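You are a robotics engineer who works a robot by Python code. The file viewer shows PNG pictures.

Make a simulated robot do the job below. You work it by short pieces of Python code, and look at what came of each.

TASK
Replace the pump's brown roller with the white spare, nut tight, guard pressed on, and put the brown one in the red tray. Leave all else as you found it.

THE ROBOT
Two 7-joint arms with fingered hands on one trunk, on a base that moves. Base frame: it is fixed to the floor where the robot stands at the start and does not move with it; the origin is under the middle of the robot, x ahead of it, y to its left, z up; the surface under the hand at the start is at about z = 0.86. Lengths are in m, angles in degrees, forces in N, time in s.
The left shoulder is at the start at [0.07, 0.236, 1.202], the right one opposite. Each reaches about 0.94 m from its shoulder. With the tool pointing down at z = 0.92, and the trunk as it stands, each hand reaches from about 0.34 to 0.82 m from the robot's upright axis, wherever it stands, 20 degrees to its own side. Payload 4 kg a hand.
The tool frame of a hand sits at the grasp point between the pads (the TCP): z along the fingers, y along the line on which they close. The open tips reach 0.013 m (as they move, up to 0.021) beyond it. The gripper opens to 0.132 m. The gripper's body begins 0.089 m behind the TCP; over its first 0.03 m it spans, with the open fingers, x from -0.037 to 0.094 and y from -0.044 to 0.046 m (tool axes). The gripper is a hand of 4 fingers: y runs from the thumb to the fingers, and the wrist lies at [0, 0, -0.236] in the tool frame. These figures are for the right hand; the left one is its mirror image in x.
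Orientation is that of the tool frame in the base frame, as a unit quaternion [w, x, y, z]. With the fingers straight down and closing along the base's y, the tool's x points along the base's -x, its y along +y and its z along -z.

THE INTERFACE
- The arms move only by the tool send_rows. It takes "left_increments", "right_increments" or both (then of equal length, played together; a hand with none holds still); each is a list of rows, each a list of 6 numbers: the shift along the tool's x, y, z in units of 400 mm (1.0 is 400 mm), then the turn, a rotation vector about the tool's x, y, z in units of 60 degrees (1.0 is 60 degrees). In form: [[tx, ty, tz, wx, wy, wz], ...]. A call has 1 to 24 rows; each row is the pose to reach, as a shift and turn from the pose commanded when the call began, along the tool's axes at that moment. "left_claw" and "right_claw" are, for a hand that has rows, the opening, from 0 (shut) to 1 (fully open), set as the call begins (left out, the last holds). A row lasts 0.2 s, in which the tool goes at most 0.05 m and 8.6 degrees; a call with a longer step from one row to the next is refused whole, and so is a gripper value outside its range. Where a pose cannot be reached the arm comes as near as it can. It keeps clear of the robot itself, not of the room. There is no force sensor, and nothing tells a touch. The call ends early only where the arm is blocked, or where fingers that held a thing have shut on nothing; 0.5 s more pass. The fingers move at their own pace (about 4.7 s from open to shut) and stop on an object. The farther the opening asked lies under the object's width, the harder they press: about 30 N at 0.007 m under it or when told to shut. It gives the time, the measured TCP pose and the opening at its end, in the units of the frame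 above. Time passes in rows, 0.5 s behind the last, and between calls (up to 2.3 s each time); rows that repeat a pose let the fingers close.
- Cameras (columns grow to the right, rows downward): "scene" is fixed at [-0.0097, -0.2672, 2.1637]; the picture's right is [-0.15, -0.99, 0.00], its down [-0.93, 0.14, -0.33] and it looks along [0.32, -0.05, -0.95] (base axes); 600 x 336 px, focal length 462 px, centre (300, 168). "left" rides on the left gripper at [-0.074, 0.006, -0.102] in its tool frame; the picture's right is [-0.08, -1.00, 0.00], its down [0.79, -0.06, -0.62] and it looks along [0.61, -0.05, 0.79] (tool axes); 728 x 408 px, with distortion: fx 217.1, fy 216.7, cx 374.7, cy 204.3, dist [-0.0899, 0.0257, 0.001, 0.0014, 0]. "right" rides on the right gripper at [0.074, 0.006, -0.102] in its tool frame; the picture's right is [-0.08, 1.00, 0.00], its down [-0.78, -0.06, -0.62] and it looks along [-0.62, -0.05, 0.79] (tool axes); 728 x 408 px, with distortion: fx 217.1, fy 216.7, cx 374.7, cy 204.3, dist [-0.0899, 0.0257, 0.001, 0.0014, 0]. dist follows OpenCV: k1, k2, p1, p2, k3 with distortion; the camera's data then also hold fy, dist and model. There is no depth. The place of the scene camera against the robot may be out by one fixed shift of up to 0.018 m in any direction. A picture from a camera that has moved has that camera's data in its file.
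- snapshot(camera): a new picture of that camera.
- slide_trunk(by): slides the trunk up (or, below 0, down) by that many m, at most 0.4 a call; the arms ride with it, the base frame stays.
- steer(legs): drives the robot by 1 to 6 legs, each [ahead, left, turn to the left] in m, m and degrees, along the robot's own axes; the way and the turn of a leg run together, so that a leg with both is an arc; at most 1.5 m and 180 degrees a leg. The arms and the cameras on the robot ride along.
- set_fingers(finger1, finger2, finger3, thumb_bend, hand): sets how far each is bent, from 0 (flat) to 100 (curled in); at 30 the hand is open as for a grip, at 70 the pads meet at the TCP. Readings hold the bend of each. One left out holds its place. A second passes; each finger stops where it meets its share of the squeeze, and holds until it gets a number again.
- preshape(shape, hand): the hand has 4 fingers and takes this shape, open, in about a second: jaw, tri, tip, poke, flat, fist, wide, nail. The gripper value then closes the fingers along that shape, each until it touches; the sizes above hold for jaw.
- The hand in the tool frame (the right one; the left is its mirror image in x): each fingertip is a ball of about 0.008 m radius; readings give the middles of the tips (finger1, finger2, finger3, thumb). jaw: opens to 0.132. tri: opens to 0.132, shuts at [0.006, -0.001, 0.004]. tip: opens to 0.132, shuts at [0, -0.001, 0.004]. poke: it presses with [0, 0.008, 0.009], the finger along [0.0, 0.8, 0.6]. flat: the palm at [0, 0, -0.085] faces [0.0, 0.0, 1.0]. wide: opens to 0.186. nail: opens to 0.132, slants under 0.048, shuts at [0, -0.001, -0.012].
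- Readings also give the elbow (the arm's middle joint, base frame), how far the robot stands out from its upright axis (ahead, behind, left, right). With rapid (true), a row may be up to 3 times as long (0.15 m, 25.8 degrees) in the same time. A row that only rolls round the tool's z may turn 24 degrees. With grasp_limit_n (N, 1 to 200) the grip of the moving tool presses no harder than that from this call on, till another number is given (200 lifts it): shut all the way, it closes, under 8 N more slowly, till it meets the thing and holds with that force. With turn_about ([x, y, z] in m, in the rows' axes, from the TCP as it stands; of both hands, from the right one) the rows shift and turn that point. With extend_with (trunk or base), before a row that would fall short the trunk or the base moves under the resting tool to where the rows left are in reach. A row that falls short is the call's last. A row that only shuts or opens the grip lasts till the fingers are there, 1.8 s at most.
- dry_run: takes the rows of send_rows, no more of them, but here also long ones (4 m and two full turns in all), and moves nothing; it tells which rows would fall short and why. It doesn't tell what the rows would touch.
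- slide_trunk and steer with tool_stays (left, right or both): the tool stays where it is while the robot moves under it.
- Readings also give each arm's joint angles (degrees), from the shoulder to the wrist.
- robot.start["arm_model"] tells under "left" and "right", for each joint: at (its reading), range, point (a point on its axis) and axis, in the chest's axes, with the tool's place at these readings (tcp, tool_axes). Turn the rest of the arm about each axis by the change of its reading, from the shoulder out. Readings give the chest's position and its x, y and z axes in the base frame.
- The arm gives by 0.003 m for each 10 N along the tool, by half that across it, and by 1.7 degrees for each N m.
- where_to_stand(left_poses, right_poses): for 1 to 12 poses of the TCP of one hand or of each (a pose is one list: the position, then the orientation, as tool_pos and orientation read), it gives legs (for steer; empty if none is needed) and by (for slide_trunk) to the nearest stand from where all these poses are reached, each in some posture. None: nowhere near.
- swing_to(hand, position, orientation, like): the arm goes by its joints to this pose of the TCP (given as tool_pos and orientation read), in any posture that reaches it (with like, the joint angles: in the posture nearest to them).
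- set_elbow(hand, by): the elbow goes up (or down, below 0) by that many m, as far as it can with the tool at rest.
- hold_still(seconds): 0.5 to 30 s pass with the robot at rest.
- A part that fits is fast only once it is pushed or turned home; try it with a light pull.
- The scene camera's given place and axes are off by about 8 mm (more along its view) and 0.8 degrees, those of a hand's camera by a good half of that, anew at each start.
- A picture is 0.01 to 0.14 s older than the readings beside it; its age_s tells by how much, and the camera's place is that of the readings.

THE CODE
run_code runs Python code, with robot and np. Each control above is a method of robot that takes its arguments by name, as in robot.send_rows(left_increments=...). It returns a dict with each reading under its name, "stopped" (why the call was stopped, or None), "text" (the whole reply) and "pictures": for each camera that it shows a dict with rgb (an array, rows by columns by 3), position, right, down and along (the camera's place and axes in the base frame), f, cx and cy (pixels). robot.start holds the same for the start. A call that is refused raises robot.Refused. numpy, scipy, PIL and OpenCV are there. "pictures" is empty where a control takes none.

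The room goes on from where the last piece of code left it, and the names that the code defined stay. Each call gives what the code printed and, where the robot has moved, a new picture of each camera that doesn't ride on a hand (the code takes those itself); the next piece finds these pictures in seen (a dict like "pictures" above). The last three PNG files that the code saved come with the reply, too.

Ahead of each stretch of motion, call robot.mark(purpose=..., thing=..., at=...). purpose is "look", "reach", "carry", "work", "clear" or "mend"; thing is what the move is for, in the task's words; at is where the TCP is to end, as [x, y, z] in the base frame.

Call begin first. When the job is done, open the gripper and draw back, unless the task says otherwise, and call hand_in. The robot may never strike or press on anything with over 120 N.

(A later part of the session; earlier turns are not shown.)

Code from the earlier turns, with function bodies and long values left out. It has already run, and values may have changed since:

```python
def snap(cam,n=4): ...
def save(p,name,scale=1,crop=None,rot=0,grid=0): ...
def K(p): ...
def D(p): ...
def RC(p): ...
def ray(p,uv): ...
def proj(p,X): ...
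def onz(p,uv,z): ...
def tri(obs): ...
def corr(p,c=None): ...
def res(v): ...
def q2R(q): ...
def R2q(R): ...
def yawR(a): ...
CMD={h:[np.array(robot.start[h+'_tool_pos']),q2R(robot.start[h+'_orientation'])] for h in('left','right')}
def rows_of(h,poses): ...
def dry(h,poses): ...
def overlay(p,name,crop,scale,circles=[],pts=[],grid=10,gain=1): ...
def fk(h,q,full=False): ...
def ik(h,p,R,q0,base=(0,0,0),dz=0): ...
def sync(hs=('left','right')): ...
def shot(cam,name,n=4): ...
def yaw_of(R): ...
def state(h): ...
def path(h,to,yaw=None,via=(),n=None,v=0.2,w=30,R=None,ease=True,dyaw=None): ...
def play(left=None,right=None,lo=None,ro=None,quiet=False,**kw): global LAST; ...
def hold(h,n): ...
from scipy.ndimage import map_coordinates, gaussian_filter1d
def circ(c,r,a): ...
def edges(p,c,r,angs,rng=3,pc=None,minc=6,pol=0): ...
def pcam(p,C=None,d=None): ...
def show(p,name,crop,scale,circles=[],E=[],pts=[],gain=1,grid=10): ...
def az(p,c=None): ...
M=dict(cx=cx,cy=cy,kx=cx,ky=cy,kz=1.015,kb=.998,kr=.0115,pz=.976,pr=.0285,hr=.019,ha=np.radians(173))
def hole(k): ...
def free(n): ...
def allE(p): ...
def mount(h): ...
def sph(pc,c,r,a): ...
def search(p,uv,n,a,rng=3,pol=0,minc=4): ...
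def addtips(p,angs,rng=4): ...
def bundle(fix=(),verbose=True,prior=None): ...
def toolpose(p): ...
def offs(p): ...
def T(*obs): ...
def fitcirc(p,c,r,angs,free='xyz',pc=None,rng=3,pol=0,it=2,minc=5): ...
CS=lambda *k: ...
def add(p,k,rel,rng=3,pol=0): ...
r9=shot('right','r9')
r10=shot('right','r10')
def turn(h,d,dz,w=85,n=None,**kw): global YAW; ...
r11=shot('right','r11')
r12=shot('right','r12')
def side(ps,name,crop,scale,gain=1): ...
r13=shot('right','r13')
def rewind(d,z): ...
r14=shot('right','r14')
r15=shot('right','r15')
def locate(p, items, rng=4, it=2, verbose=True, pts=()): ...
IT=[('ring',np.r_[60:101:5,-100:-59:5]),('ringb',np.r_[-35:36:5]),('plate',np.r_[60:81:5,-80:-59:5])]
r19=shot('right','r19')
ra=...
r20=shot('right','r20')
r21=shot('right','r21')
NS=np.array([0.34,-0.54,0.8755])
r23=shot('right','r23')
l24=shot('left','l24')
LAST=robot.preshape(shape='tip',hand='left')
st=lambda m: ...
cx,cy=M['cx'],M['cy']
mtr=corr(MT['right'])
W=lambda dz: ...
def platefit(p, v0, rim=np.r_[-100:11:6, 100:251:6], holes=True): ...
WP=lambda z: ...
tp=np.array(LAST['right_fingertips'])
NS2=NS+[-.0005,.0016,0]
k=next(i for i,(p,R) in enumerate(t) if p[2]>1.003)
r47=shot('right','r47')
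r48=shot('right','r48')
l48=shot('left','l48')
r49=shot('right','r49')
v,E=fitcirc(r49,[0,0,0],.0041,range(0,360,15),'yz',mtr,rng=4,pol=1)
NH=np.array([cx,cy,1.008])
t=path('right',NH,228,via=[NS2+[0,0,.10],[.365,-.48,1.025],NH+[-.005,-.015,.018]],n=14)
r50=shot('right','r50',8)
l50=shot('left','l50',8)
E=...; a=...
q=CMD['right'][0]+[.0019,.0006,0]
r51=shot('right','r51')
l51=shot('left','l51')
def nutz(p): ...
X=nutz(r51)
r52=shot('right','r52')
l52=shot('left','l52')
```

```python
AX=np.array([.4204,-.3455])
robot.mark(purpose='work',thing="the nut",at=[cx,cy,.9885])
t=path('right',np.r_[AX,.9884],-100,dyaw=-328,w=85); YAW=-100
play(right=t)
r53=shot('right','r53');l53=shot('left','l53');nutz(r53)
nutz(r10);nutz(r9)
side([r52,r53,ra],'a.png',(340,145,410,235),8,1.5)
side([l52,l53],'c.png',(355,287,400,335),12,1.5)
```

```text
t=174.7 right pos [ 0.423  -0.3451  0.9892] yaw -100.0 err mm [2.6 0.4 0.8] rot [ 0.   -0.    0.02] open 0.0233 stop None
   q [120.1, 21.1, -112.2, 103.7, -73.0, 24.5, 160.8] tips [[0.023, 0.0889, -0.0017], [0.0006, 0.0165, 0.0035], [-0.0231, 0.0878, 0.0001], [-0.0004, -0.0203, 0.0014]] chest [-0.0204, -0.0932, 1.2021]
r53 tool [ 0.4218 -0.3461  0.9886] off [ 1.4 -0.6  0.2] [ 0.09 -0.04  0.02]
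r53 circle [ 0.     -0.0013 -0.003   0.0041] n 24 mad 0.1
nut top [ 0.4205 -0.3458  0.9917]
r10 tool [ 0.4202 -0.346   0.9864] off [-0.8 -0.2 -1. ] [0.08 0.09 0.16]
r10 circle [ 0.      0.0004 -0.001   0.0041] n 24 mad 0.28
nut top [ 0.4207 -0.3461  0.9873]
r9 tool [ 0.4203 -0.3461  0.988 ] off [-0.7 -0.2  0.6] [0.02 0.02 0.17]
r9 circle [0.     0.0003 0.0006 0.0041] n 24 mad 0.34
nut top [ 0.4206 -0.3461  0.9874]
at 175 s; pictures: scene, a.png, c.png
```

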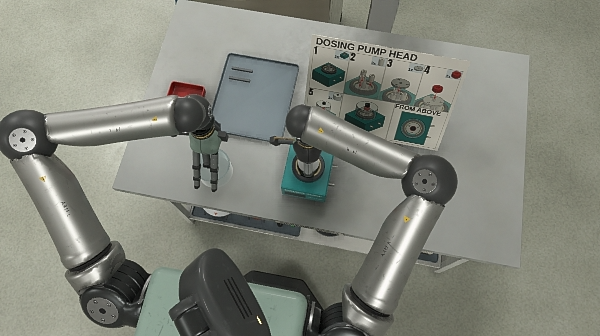

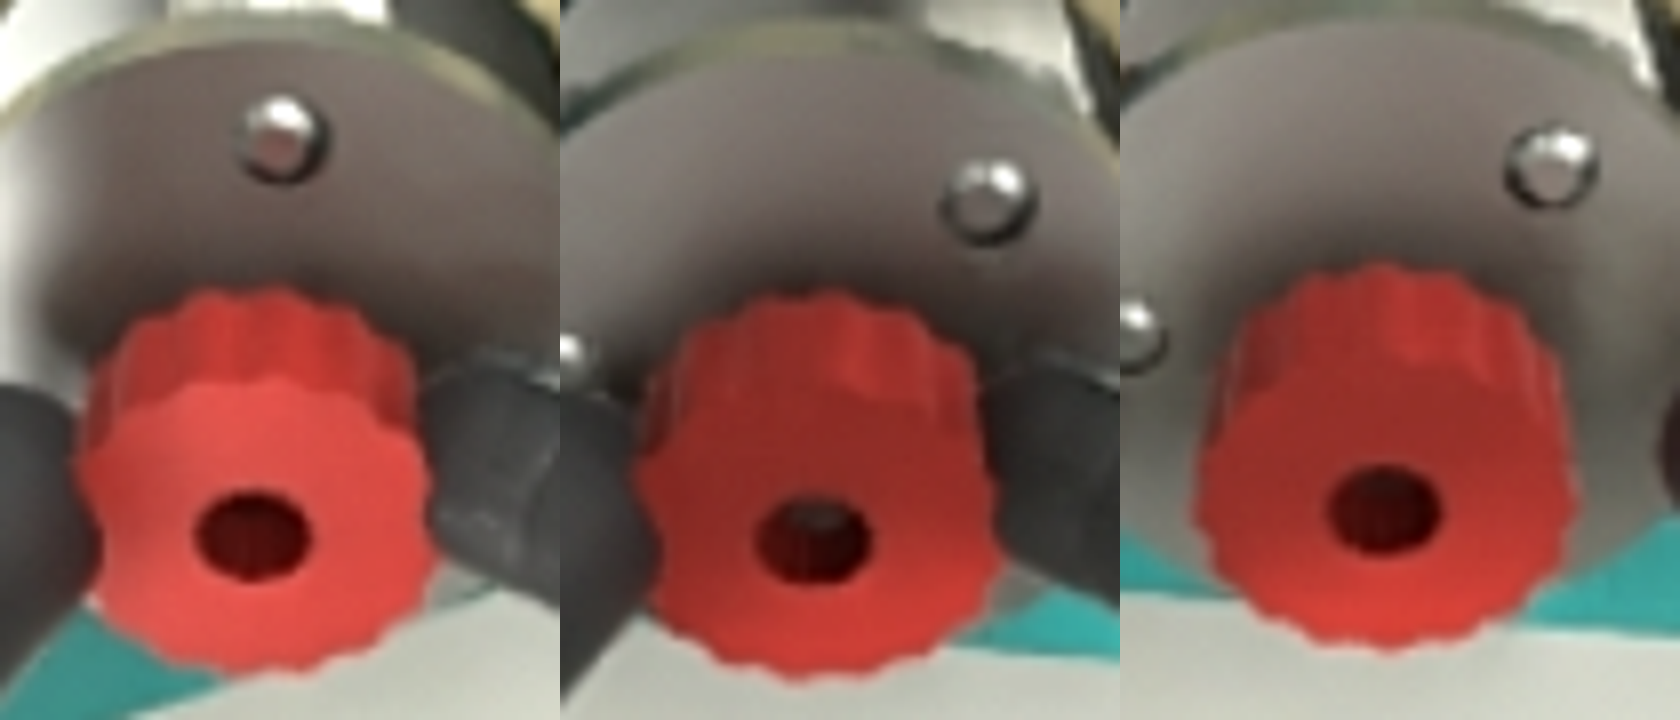

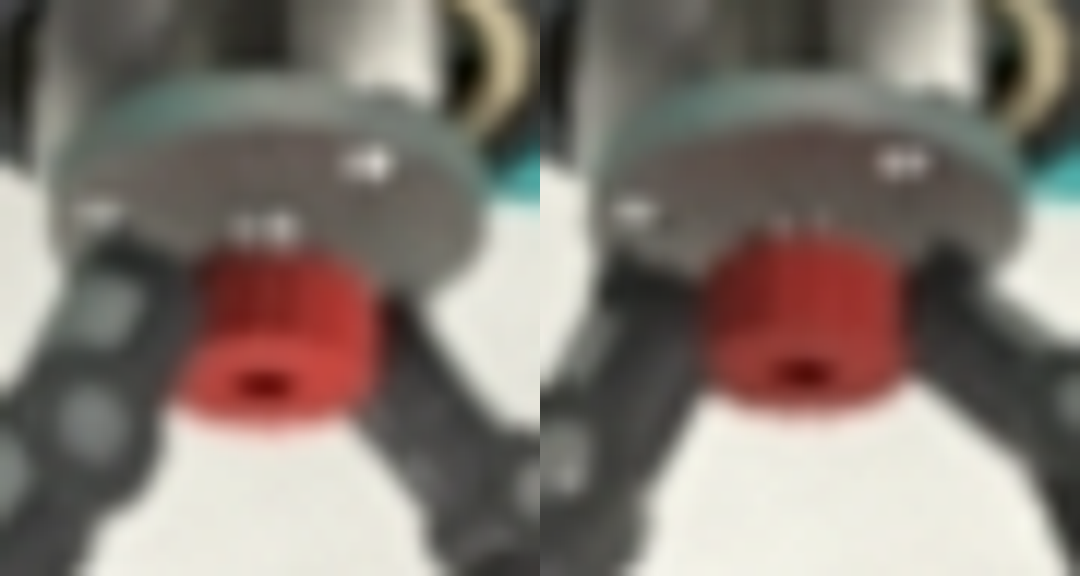

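```python
zt=.9917
for k in range(3):
    robot.mark(purpose='work',thing="the nut",at=[cx,cy,zt-.0015])
    rewind(328,zt-.0003)
    pa=shot('right',f'ta{k}');nutz(pa)
    play(right=hold('right',1),ro=0.0,grasp_limit_n=16,quiet=True)
    turn('right',-328,-.0013)
    pb=shot('right',f'tb{k}');X=nutz(pb)
    zt-=.00112
    if abs(X[2]-zt)>.0008: print('check');break
l54=shot('left','l54')
side([pa,pb,r14],'a.png',(340,145,410,235),8,1.5)
side([l53,l54],'c.png',(355,287,400,335),12,1.5)
```

```text
ta0 tool [ 0.4215 -0.3464  0.9907] off [ 1.1 -0.9 -0.7] [ 0.16 -0.2  -0.2 ]
ta0 circle [ 0.     -0.0012 -0.0013  0.0041] n 24 mad 0.05
nut top [ 0.4206 -0.3455  0.992 ]
t=186.6 right pos [ 0.4219 -0.344   0.9886] yaw -100.3 err mm [ 1.5  1.5 -1.5] rot [ 0.16 -0.01 -0.3 ] open 0.0213 stop None
   q [121.1, 21.3, -113.2, 104.2, -71.8, 25.0, 161.5] tips [[0.0231, 0.0873, 0.0005], [0.0002, 0.0169, 0.0049], [-0.0239, 0.0777, 0.0034], [-0.0002, -0.02, 0.0029]] chest [-0.0196, -0.0932, 1.201]
tb0 tool [ 0.4217 -0.3462  0.9897] off [ 1.3 -0.7 -0.4] [ 0.45 -0.1  -0.3 ]
tb0 circle [ 0.     -0.0011 -0.0009  0.0041] n 24 mad 0.08
nut top [ 0.4206 -0.346   0.9907]
ta1 tool [ 0.4216 -0.3465  0.9902] off [ 1.2 -1.  -0.1] [-0.17 -0.29  0.17]
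ta1 circle [ 0.     -0.0015 -0.0007  0.0041] n 24 mad 0.13
nut top [ 0.4205 -0.3454  0.9909]
t=198.6 right pos [ 0.4222 -0.3441  0.9887] yaw -100.5 err mm [ 1.8  1.4 -0.3] rot [ 0.23 -0.1  -0.46] open 0.021 stop None
   q [119.5, 21.8, -111.3, 104.0, -73.6, 24.0, 161.0] tips [[0.0231, 0.0778, 0.0034], [-0.0003, 0.0179, 0.0048], [-0.0225, 0.0786, 0.0038], [-0.0005, -0.0206, 0.0026]] chest [-0.0216, -0.0932, 1.2018]
tb1 tool [ 0.4215 -0.3461  0.9886] off [ 1.1 -0.6 -0.4] [ 0.36 -0.22 -0.34]
tb1 circle [ 0.     -0.0011 -0.0007  0.0041] n 24 mad 0.15
nut top [ 0.4205 -0.3459  0.9893]
ta2 tool [ 0.4216 -0.346   0.9891] off [ 1.2 -0.5 -0. ] [ 0.03 -0.13 -0.21]
ta2 circle [ 0.     -0.0012 -0.0011  0.0041] n 24 mad 0.19
nut top [ 0.4207 -0.3452  0.9902]
t=210.3 right pos [ 0.4209 -0.3419  0.9884] yaw -99.8 err mm [0.5 3.6 0.5] rot [ 0.32 -0.03  0.18] open 0.0205 stop None
   q [120.5, 21.4, -112.7, 104.2, -72.1, 24.7, 161.1] tips [[0.0235, 0.0785, 0.0033], [-0.0001, 0.0179, 0.0047], [-0.0231, 0.0776, 0.0035], [-0.0003, -0.0201, 0.0036]] chest [-0.0206, -0.0915, 1.2014]
tb2 tool [ 0.4214 -0.3447  0.9877] off [ 1.   0.8 -0.2] [ 0.46 -0.05  0.04]
tb2 circle [ 0.     -0.0003 -0.0023  0.0041] n 22 mad 0.16
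nut top [ 0.421  -0.3446  0.99  ]
check
at 210 s; pictures: scene, a.png, c.png
```

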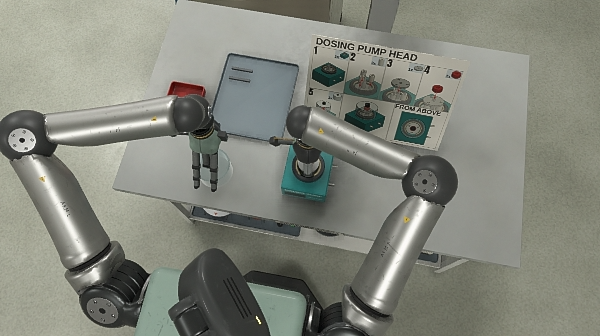

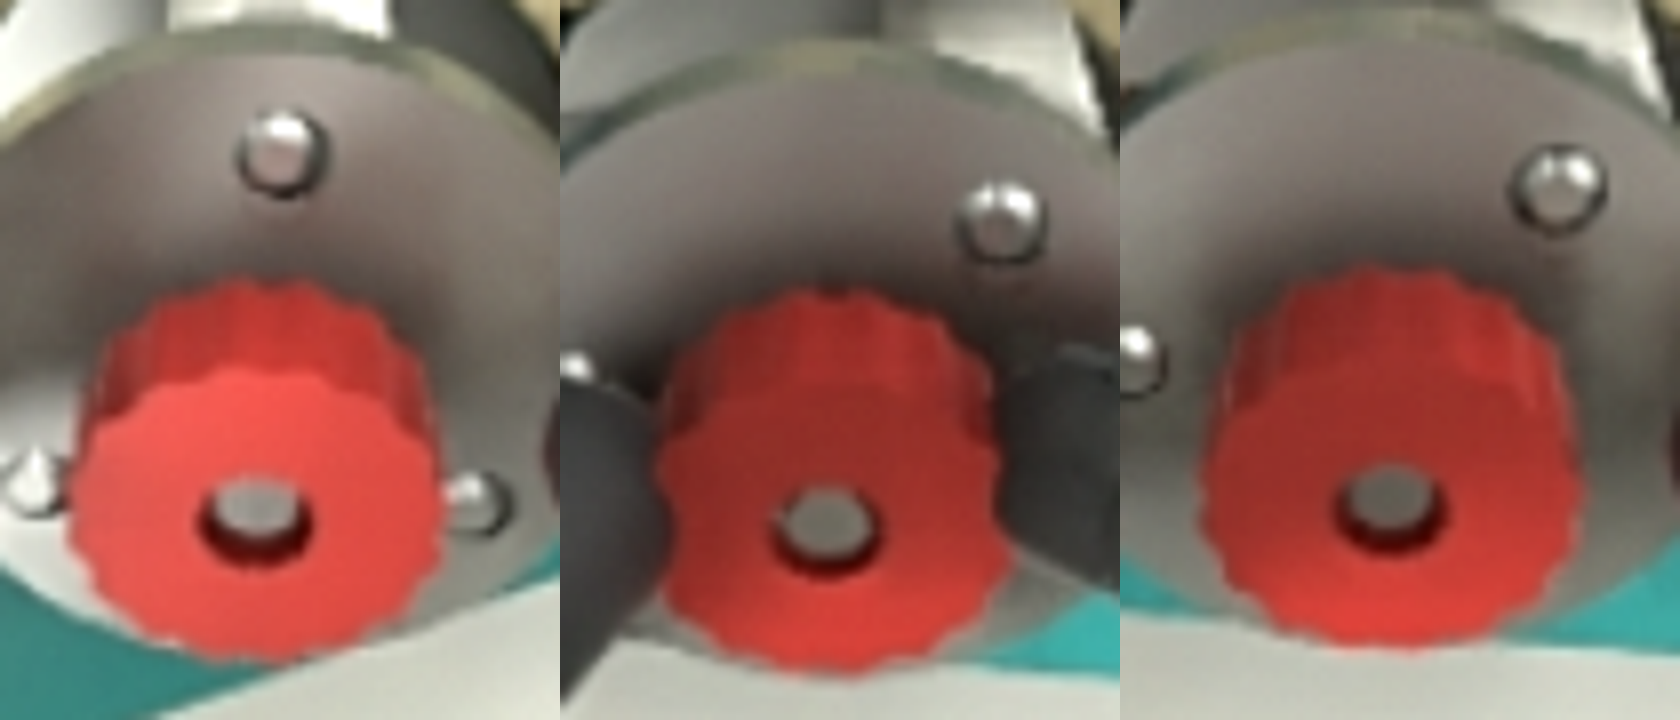

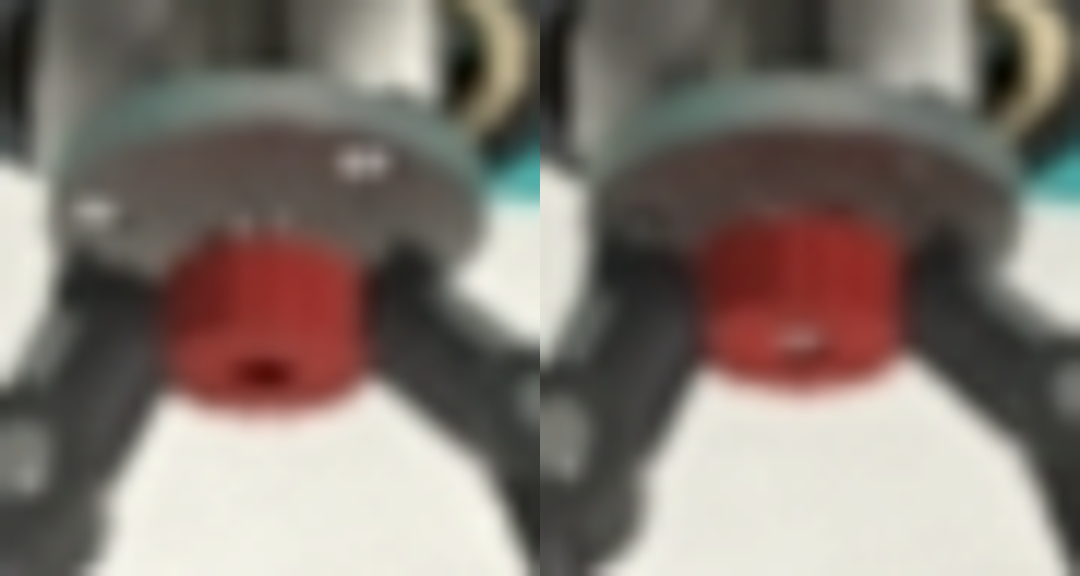

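```python
def flutes(p,N=None):
    vn,E=fitcirc(p,[0,0,-.001],.0135,np.r_[125:236:3],'yz',mtr,rng=4) if False else (None,None)
    im=p['rgb'].astype(float); red=im[:,:,0]-(im[:,:,1]+im[:,:,2])/2; red=red/(im[:,:,0]+20)
    out=[]
    for z,an in((-.001,np.arange(128,233,1.)),(.0105,np.arange(-55,56,1.))):
        a=np.radians(an); rs=np.arange(.0105,.0175,.00005); rr=[]
        for ai in a:
            uv=proj(mtr,np.c_[rs*np.cos(ai),rs*np.sin(ai)-.0005,0*rs+z]); pr=map_coordinates(red,[uv[:,1],uv[:,0]],order=1)
            th=(pr[:10].mean()+pr[-10:].mean())/2; rr.append(rs[np.argmax(pr<th)])
        out.append((a,np.array(rr)))
    def fit(N,a,rr):
        A=np.c_[np.cos(N*a),np.sin(N*a),np.ones_like(a),np.cos(a),np.sin(a),np.cos(2*a),np.sin(2*a)]; c=np.linalg.lstsq(A,rr,rcond=None)[0]
        return round(np.hypot(*c[:2])*1000,3),round(np.degrees(np.arctan2(c[1],c[0]))/N,1)
    return [fit(N,*o) for o in out]
for N in(12,14,16,18,20,24): print(N,flutes(r23,N),flutes(r12,N))
N=max((12,14,16,18,20,24),key=lambda N:sum(f[0] for f in flutes(r23,N)));NF=N
for p in(r9,r10,r11,r12,r13,r14,r15,r52,r53): print(p['name'],flutes(p,N))
robot.mark(purpose='work',thing="the nut",at=[cx,cy,.9872])
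play(right=hold('right',1),ro=0.040,quiet=True)
play(right=path('right',[.4197,-.3452,.9884],228,dyaw=328,w=88));YAW=228
pa=shot('right','tc');nutz(pa);print(flutes(pa,NF))
play(right=hold('right',1),ro=0.0,grasp_limit_n=25)
p0=shot('right','td0');print(flutes(p0,NF))
turn('right',-170,-.0006)
p1=shot('right','td1');print(flutes(p1,NF));nutz(p1)
side([pa,p0,p1],'a.png',(340,145,410,235),8,1.5)
```

```text
12 [(np.float64(0.057), np.float64(-3.9)), (np.float64(0.05), np.float64(-6.2))] [(np.float64(0.055), np.float64(-6.8)), (np.float64(0.051), np.float64(1.3))]
14 [(np.float64(0.14), np.float64(6.7)), (np.float64(0.157), np.float64(8.9))] [(np.float64(0.133), np.float64(-11.5)), (np.float64(0.108), np.float64(-8.7))]
16 [(np.float64(0.273), np.float64(6.8)), (np.float64(0.26), np.float64(7.3))] [(np.float64(0.165), np.float64(10.7)), (np.float64(0.211), np.float64(-8.2))]
18 [(np.float64(0.185), np.float64(6.2)), (np.float64(0.11), np.float64(6.9))] [(np.float64(0.083), np.float64(8.9)), (np.float64(0.119), np.float64(-7.4))]
20 [(np.float64(0.025), np.float64(-0.1)), (np.float64(0.031), np.float64(-3.5))] [(np.float64(0.017), np.float64(-2.7)), (np.float64(0.029), np.float64(1.1))]
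24 [(np.float64(0.019), np.float64(5.2)), (np.float64(0.03), np.float64(3.5))] [(np.float64(0.008), np.float64(3.4)), (np.float64(0.021), np.float64(-7.0))]
r9 [(np.float64(0.224), np.float64(4.5)), (np.float64(0.183), np.float64(-10.6))]
r10 [(np.float64(0.325), np.float64(6.9)), (np.float64(0.195), np.float64(-8.6))]
r11 [(np.float64(0.17), np.float64(-8.3)), (np.float64(0.226), np.float64(-8.5))]
r12 [(np.float64(0.165), np.float64(10.7)), (np.float64(0.211), np.float64(-8.2))]
r13 [(np.float64(0.213), np.float64(10.1)), (np.float64(0.183), np.float64(-9.2))]
r14 [(np.float64(0.244), np.float64(-3.9)), (np.float64(0.214), np.float64(-1.2))]
r15 [(np.float64(0.202), np.float64(2.7)), (np.float64(0.187), np.float64(5.9))]
r52 [(np.float64(0.151), np.float64(-7.8)), (np.float64(0.16), np.float64(9.0))]
r53 [(np.float64(0.169), np.float64(-7.1)), (np.float64(0.105), np.float64(7.8))]
t=216.3 right pos [ 0.4213 -0.3434  0.9887] yaw -132.4 err mm [1.6 1.8 0.3] rot [ 0.06  0.15 -0.35] open 0.0394 stop None
   q [134.6, 13.6, -132.6, 107.1, -49.5, 33.0, -158.8] tips [[0.0228, 0.1027, -0.0117], [0.0, 0.0278, 0.0053], [-0.023, 0.1016, -0.012], [-0.0008, -0.0305, 0.0043]] chest [-0.0202, -0.093, 1.2011]
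tc tool [ 0.4208 -0.3457  0.9874] off [ 1.1 -0.5 -1. ] [ 0.04 -0.01 -0.32]
tc circle [ 0.     -0.0002 -0.001   0.0041] n 22 mad 0.16
nut top [ 0.4206 -0.3456  0.9884]
[(np.float64(0.187), np.float64(5.9)), (np.float64(0.228), np.float64(8.9))]
t=218.0 right pos [ 0.4212 -0.3438  0.9883] yaw -132.4 err mm [ 1.5  1.4 -0.1] rot [ 0.   -0.   -0.35] open 0.0214 stop None
   q [134.5, 13.6, -132.6, 107.1, -49.5, 32.9, -158.7] tips [[0.0233, 0.0902, -0.0033], [0.0003, 0.0168, 0.0046], [-0.0229, 0.0912, -0.0034], [0.0005, -0.019, 0.0029]] chest [-0.0203, -0.0931, 1.2011]
[(np.float64(0.155), np.float64(11.2)), (np.float64(0.214), np.float64(10.9))]
t=220.5 right pos [ 0.4199 -0.3442  0.9859] yaw 58.0 err mm [ 0.2  1.  -1.9] rot [ 0.16 -0.04 -0.  ] open 0.0217 stop None
   q [122.8, 20.5, -116.0, 104.9, -68.9, 25.8, 4.3] tips [[0.0234, 0.077, 0.0043], [0.0003, 0.0168, 0.0046], [-0.0232, 0.0784, 0.0033], [0.0005, -0.019, 0.0029]] chest [-0.0206, -0.0934, 1.2013]
[(np.float64(0.204), np.float64(11.2)), (np.float64(0.182), np.float64(10.7))]
td1 tool [ 0.4206 -0.3448  0.9868] off [ 0.9  0.4 -1. ] [-0.06 -0.1  -0.09]
td1 circle [ 0.     -0.0003 -0.0007  0.0041] n 24 mad 0.38
nut top [ 0.4209 -0.3449  0.9875]
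at 221 s; pictures: scene, a.png
```

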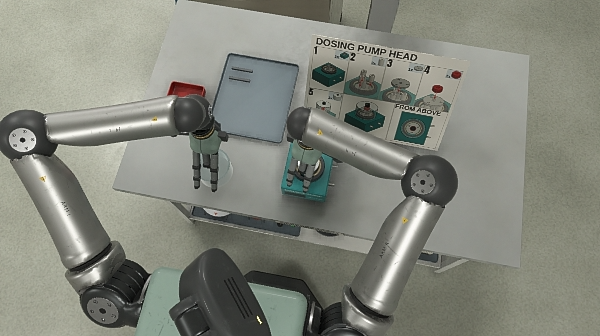

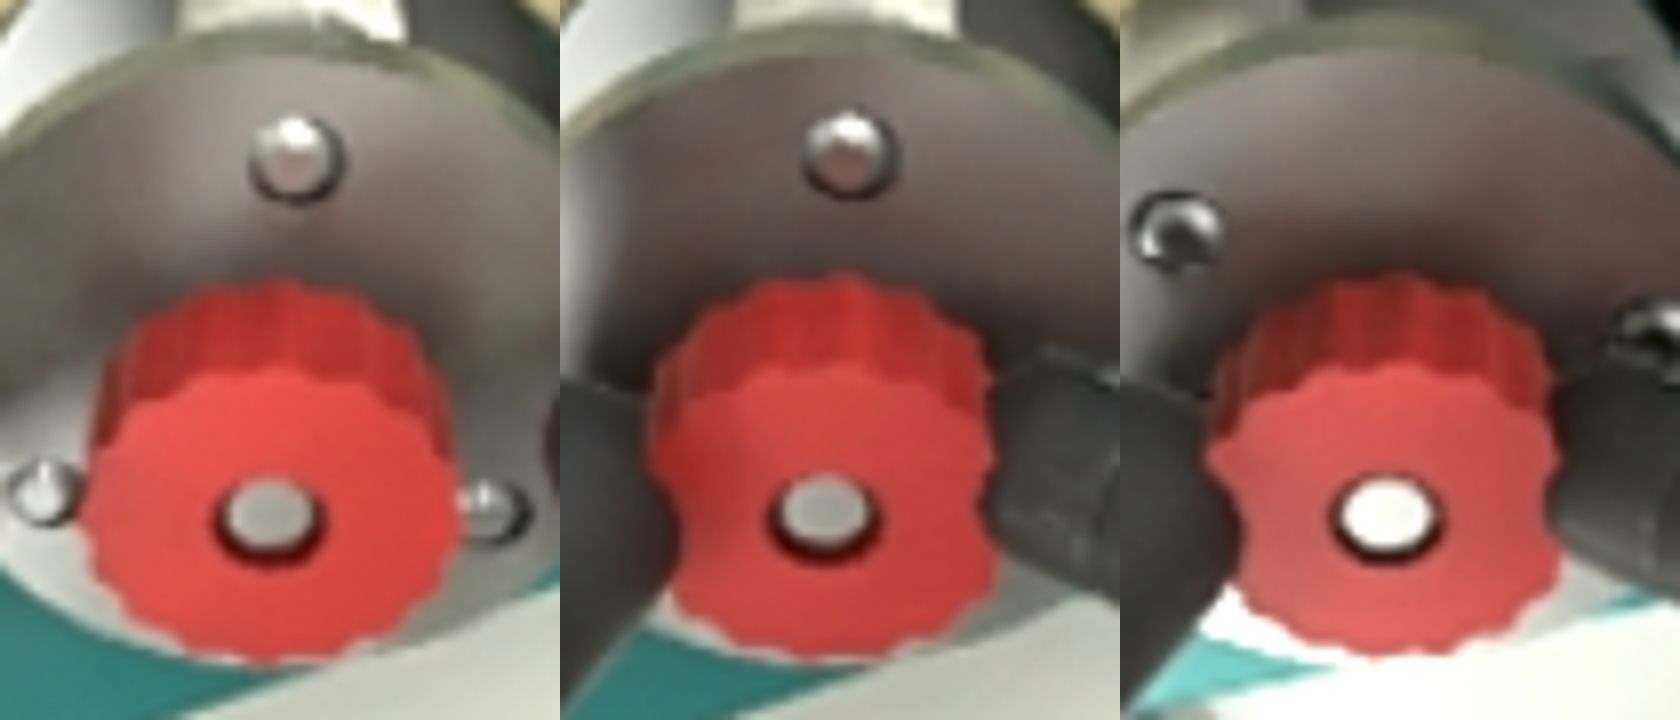

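```python
ph0=flutes(p1,NF)[1][1]
for k in range(5):
    turn('right',-32,-.00005)
    p2=shot('right',f'te{k}');f=flutes(p2,NF);d=(f[1][1]-ph0+11.25)%22.5-11.25;print(YAW,f,'shift',d);locate(p2,IT)
    if abs(d)>2.0 or abs(offs(p2)[1][2])>1.0: break
show(p2,'b.png',(250,70,500,270),4,CS('plate','ring'),pts=[hole(k)(M) for k in range(3)])
side([p1,p2,r10],'a.png',(340,145,410,235),8,1.5)
l55=shot('left','l55');side([l54,l55],'c.png',(320,220,440,340),6,1.3)
```

```text
t=221.3 right pos [ 0.4199 -0.3438  0.9858] yaw 26.2 err mm [ 0.2  1.4 -1.9] rot [ 0.03 -0.11  0.24] open 0.0217 stop None
   q [122.1, 20.7, -115.0, 104.7, -70.0, 25.5, 35.7] tips [[0.0234, 0.077, 0.0043], [0.0003, 0.0168, 0.0046], [-0.0232, 0.0784, 0.0033], [0.0005, -0.019, 0.0029]] chest [-0.0204, -0.0933, 1.2008]
26 [(np.float64(0.137), np.float64(4.9)), (np.float64(0.226), np.float64(6.2))] shift -4.499999999999999
te0 tool [ 0.4211 -0.3445  0.9865] off [ 1.4  0.7 -1.3] [-0.14  0.06  0.21]
at 221 s; pictures: scene, b.png, a.png, c.png
```

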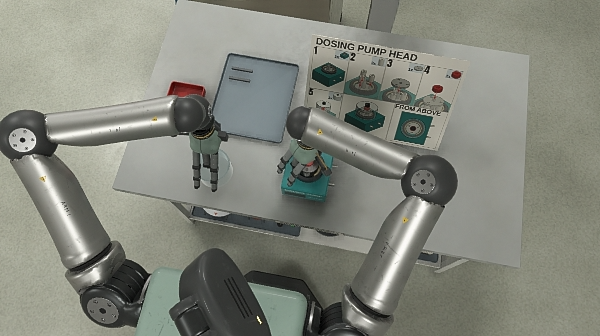

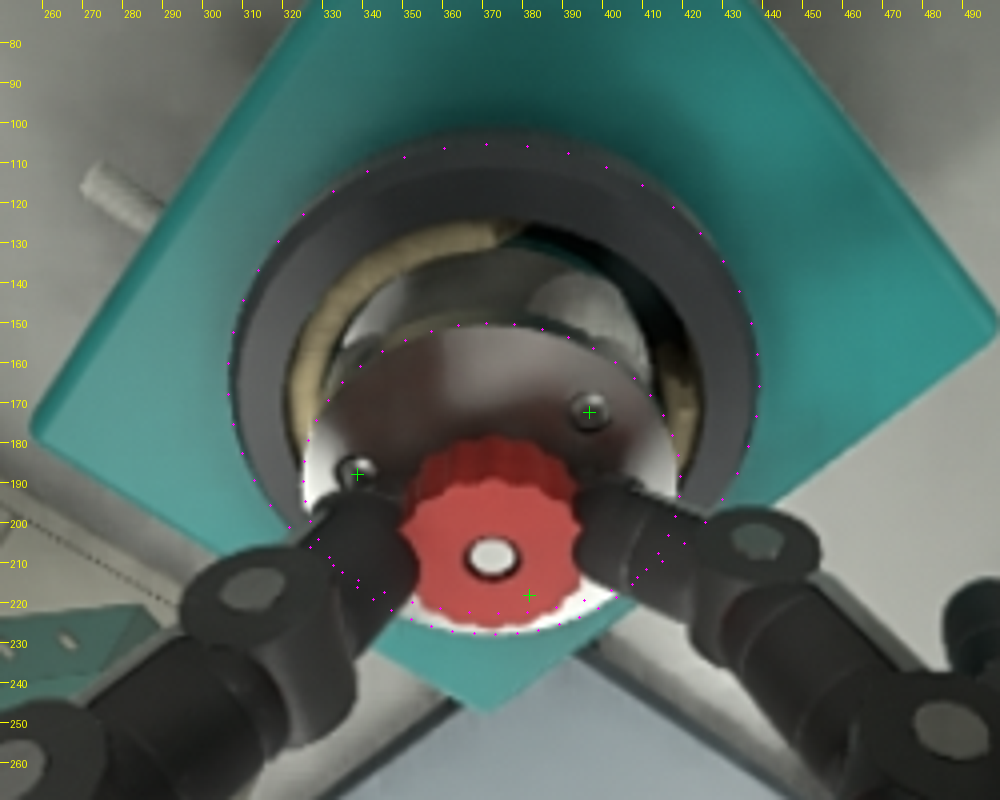

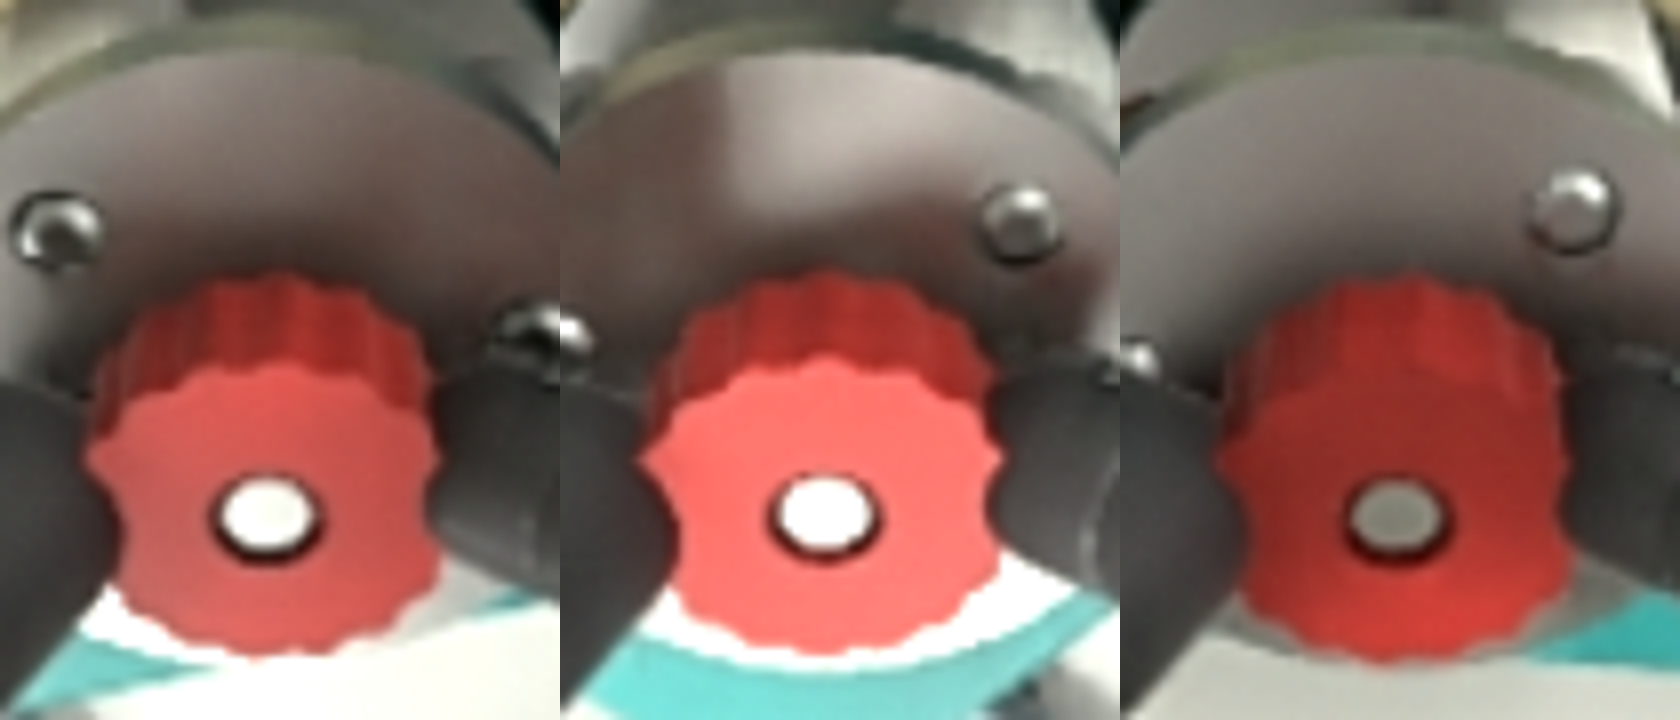

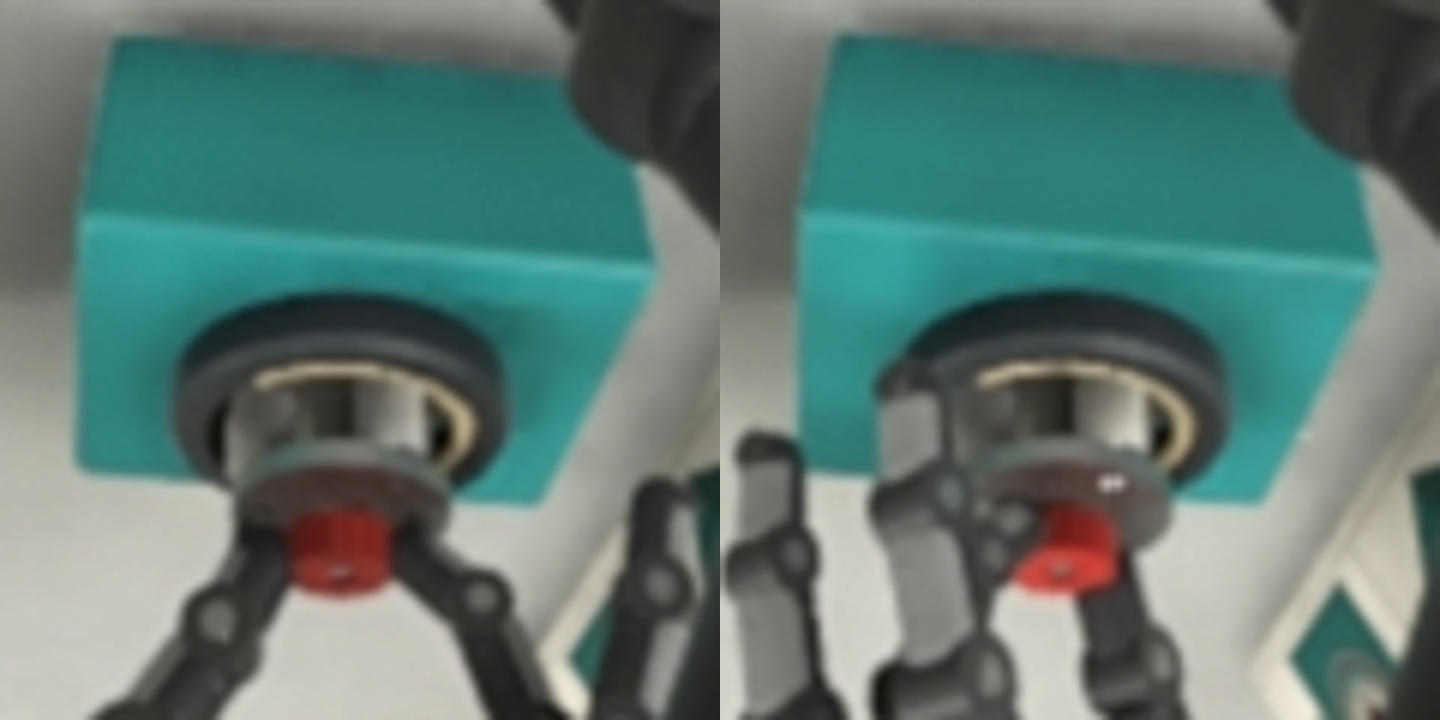

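```python
turn('right',-15,0,n=3,grasp_limit_n=30)
p3=shot('right','tf');print(YAW,flutes(p3,NF));locate(p3,IT)
show(p3,'b.png',(250,70,500,270),4,CS('plate','ring'),pts=[hole(k)(M) for k in range(3)])
side([p2,p3,r11],'a.png',(340,145,410,235),8,1.3)
l56=shot('left','l56');side([l55,l56],'c.png',(320,220,440,340),6,1.3)
```

```text
t=222.3 right pos [ 0.4192 -0.3458  0.9869] yaw 11.5 err mm [-0.5 -0.6 -0.8] rot [ 0.01 -0.11  0.48] open 0.0219 stop None
   q [121.3, 21.1, -114.0, 104.7, -70.9, 24.8, 50.1] tips [[0.0234, 0.077, 0.0043], [-0.0002, 0.0178, 0.0047], [-0.0232, 0.0784, 0.0033], [0.0005, -0.019, 0.0029]] chest [-0.0207, -0.0947, 1.2016]
11 [(np.float64(0.112), np.float64(-2.6)), (np.float64(0.233), np.float64(2.3))]
tf tool [ 0.4205 -0.3453  0.9867] off [ 0.8 -0.1 -1.1] [ 0.05 -0.09  0.55]
at 222 s; pictures: scene, b.png, a.png, c.png
```

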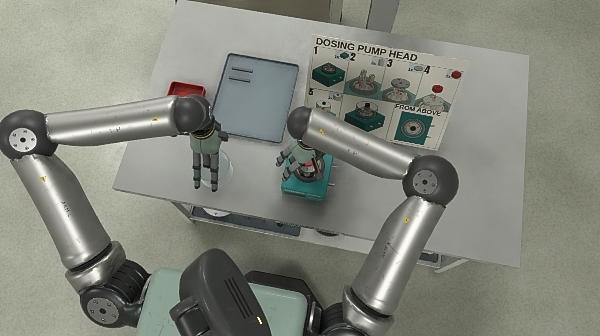

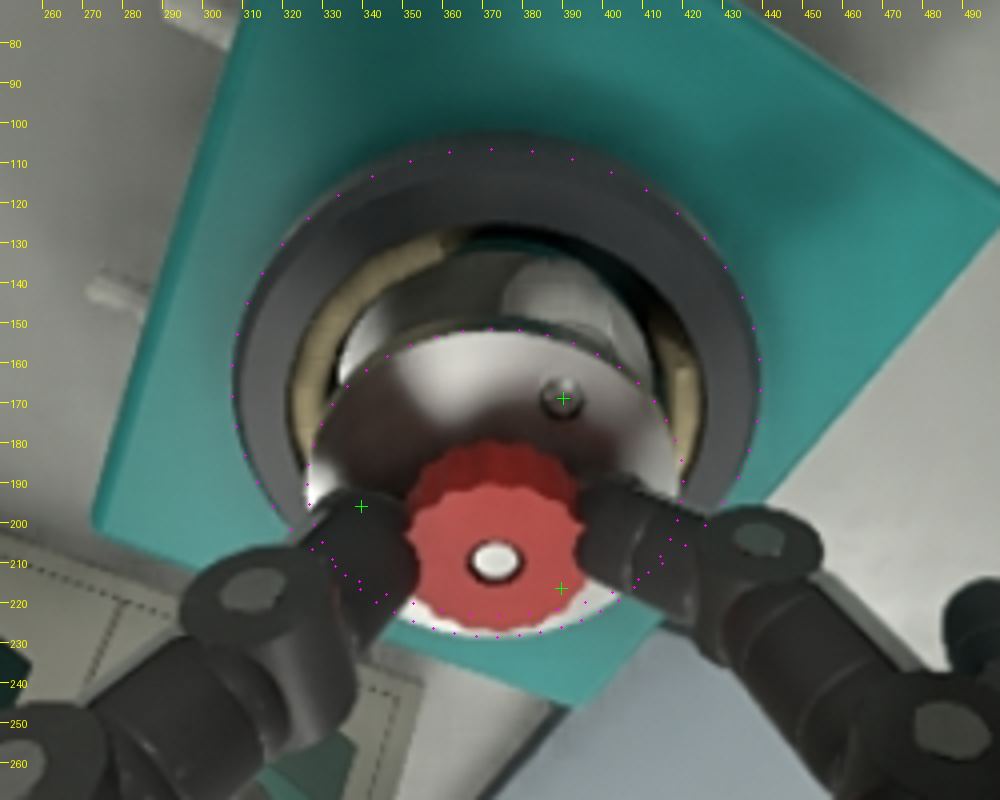

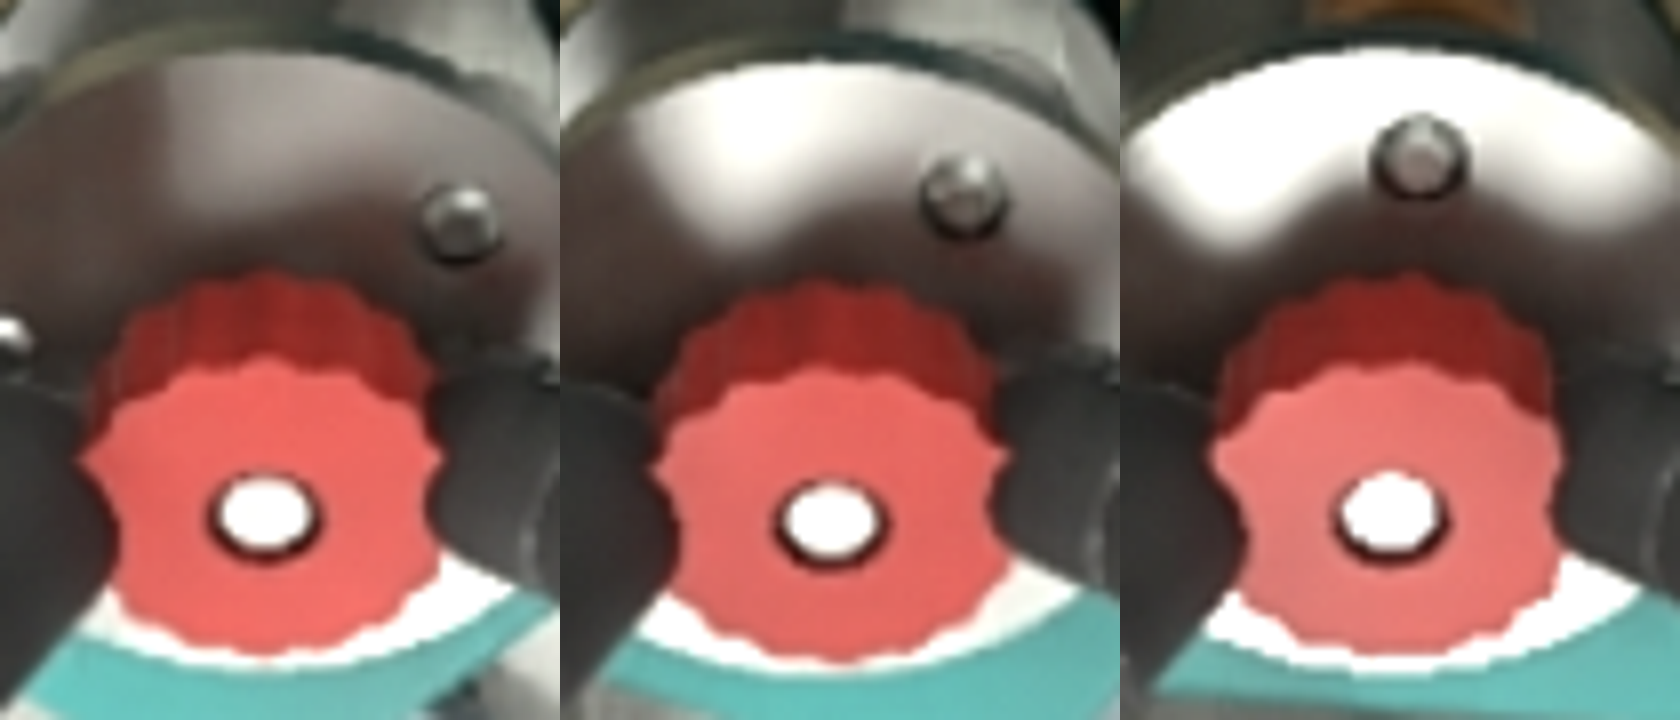

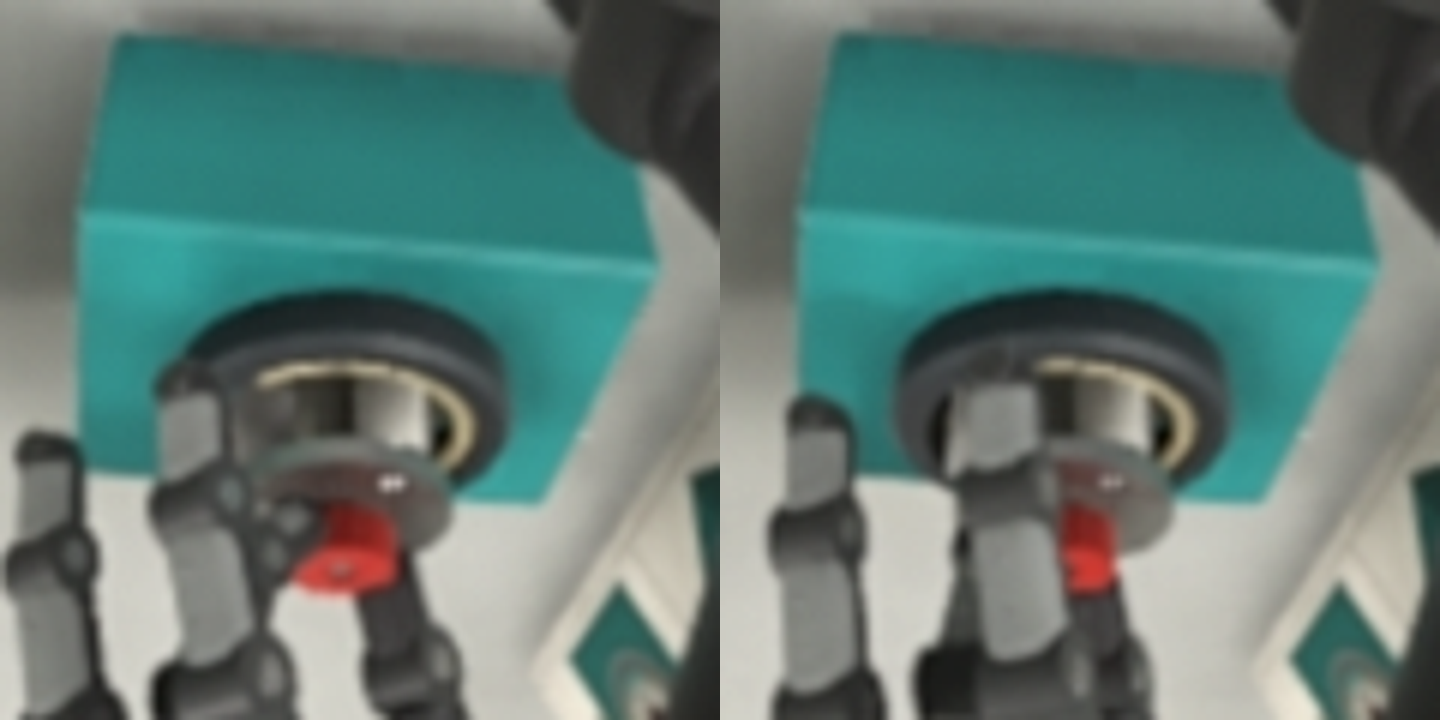

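```python
turn('right',-15,0,n=3)
p4=shot('right','tg');print(YAW,flutes(p4,NF));locate(p4,IT)
side([p2,p3,p4],'a.png',(340,145,410,235),8,1.3)
l57=shot('left','l57');side([l55,l57],'c.png',(320,220,440,340),6,1.3)
```

```text
t=223.2 right pos [ 0.4166 -0.3449  0.9864] yaw -3.4 err mm [-3.1  0.3 -1.3] rot [0.24 0.22 0.56] open 0.0209 stop None
   q [122.4, 20.8, -115.4, 105.1, -69.5, 25.9, 65.7] tips [[0.0234, 0.077, 0.0043], [-0.0003, 0.0176, 0.0057], [-0.0232, 0.0784, 0.0033], [0.0, -0.0175, 0.0016]] chest [-0.0231, -0.0941, 1.2005]
-4 [(np.float64(0.096), np.float64(-3.6)), (np.float64(0.59), np.float64(-10.8))]
tg tool [ 0.4171 -0.3445  0.9863] off [-2.6  0.7 -1.4] [0.15 0.25 0.47]
at 223 s; pictures: scene, a.png, c.png
```

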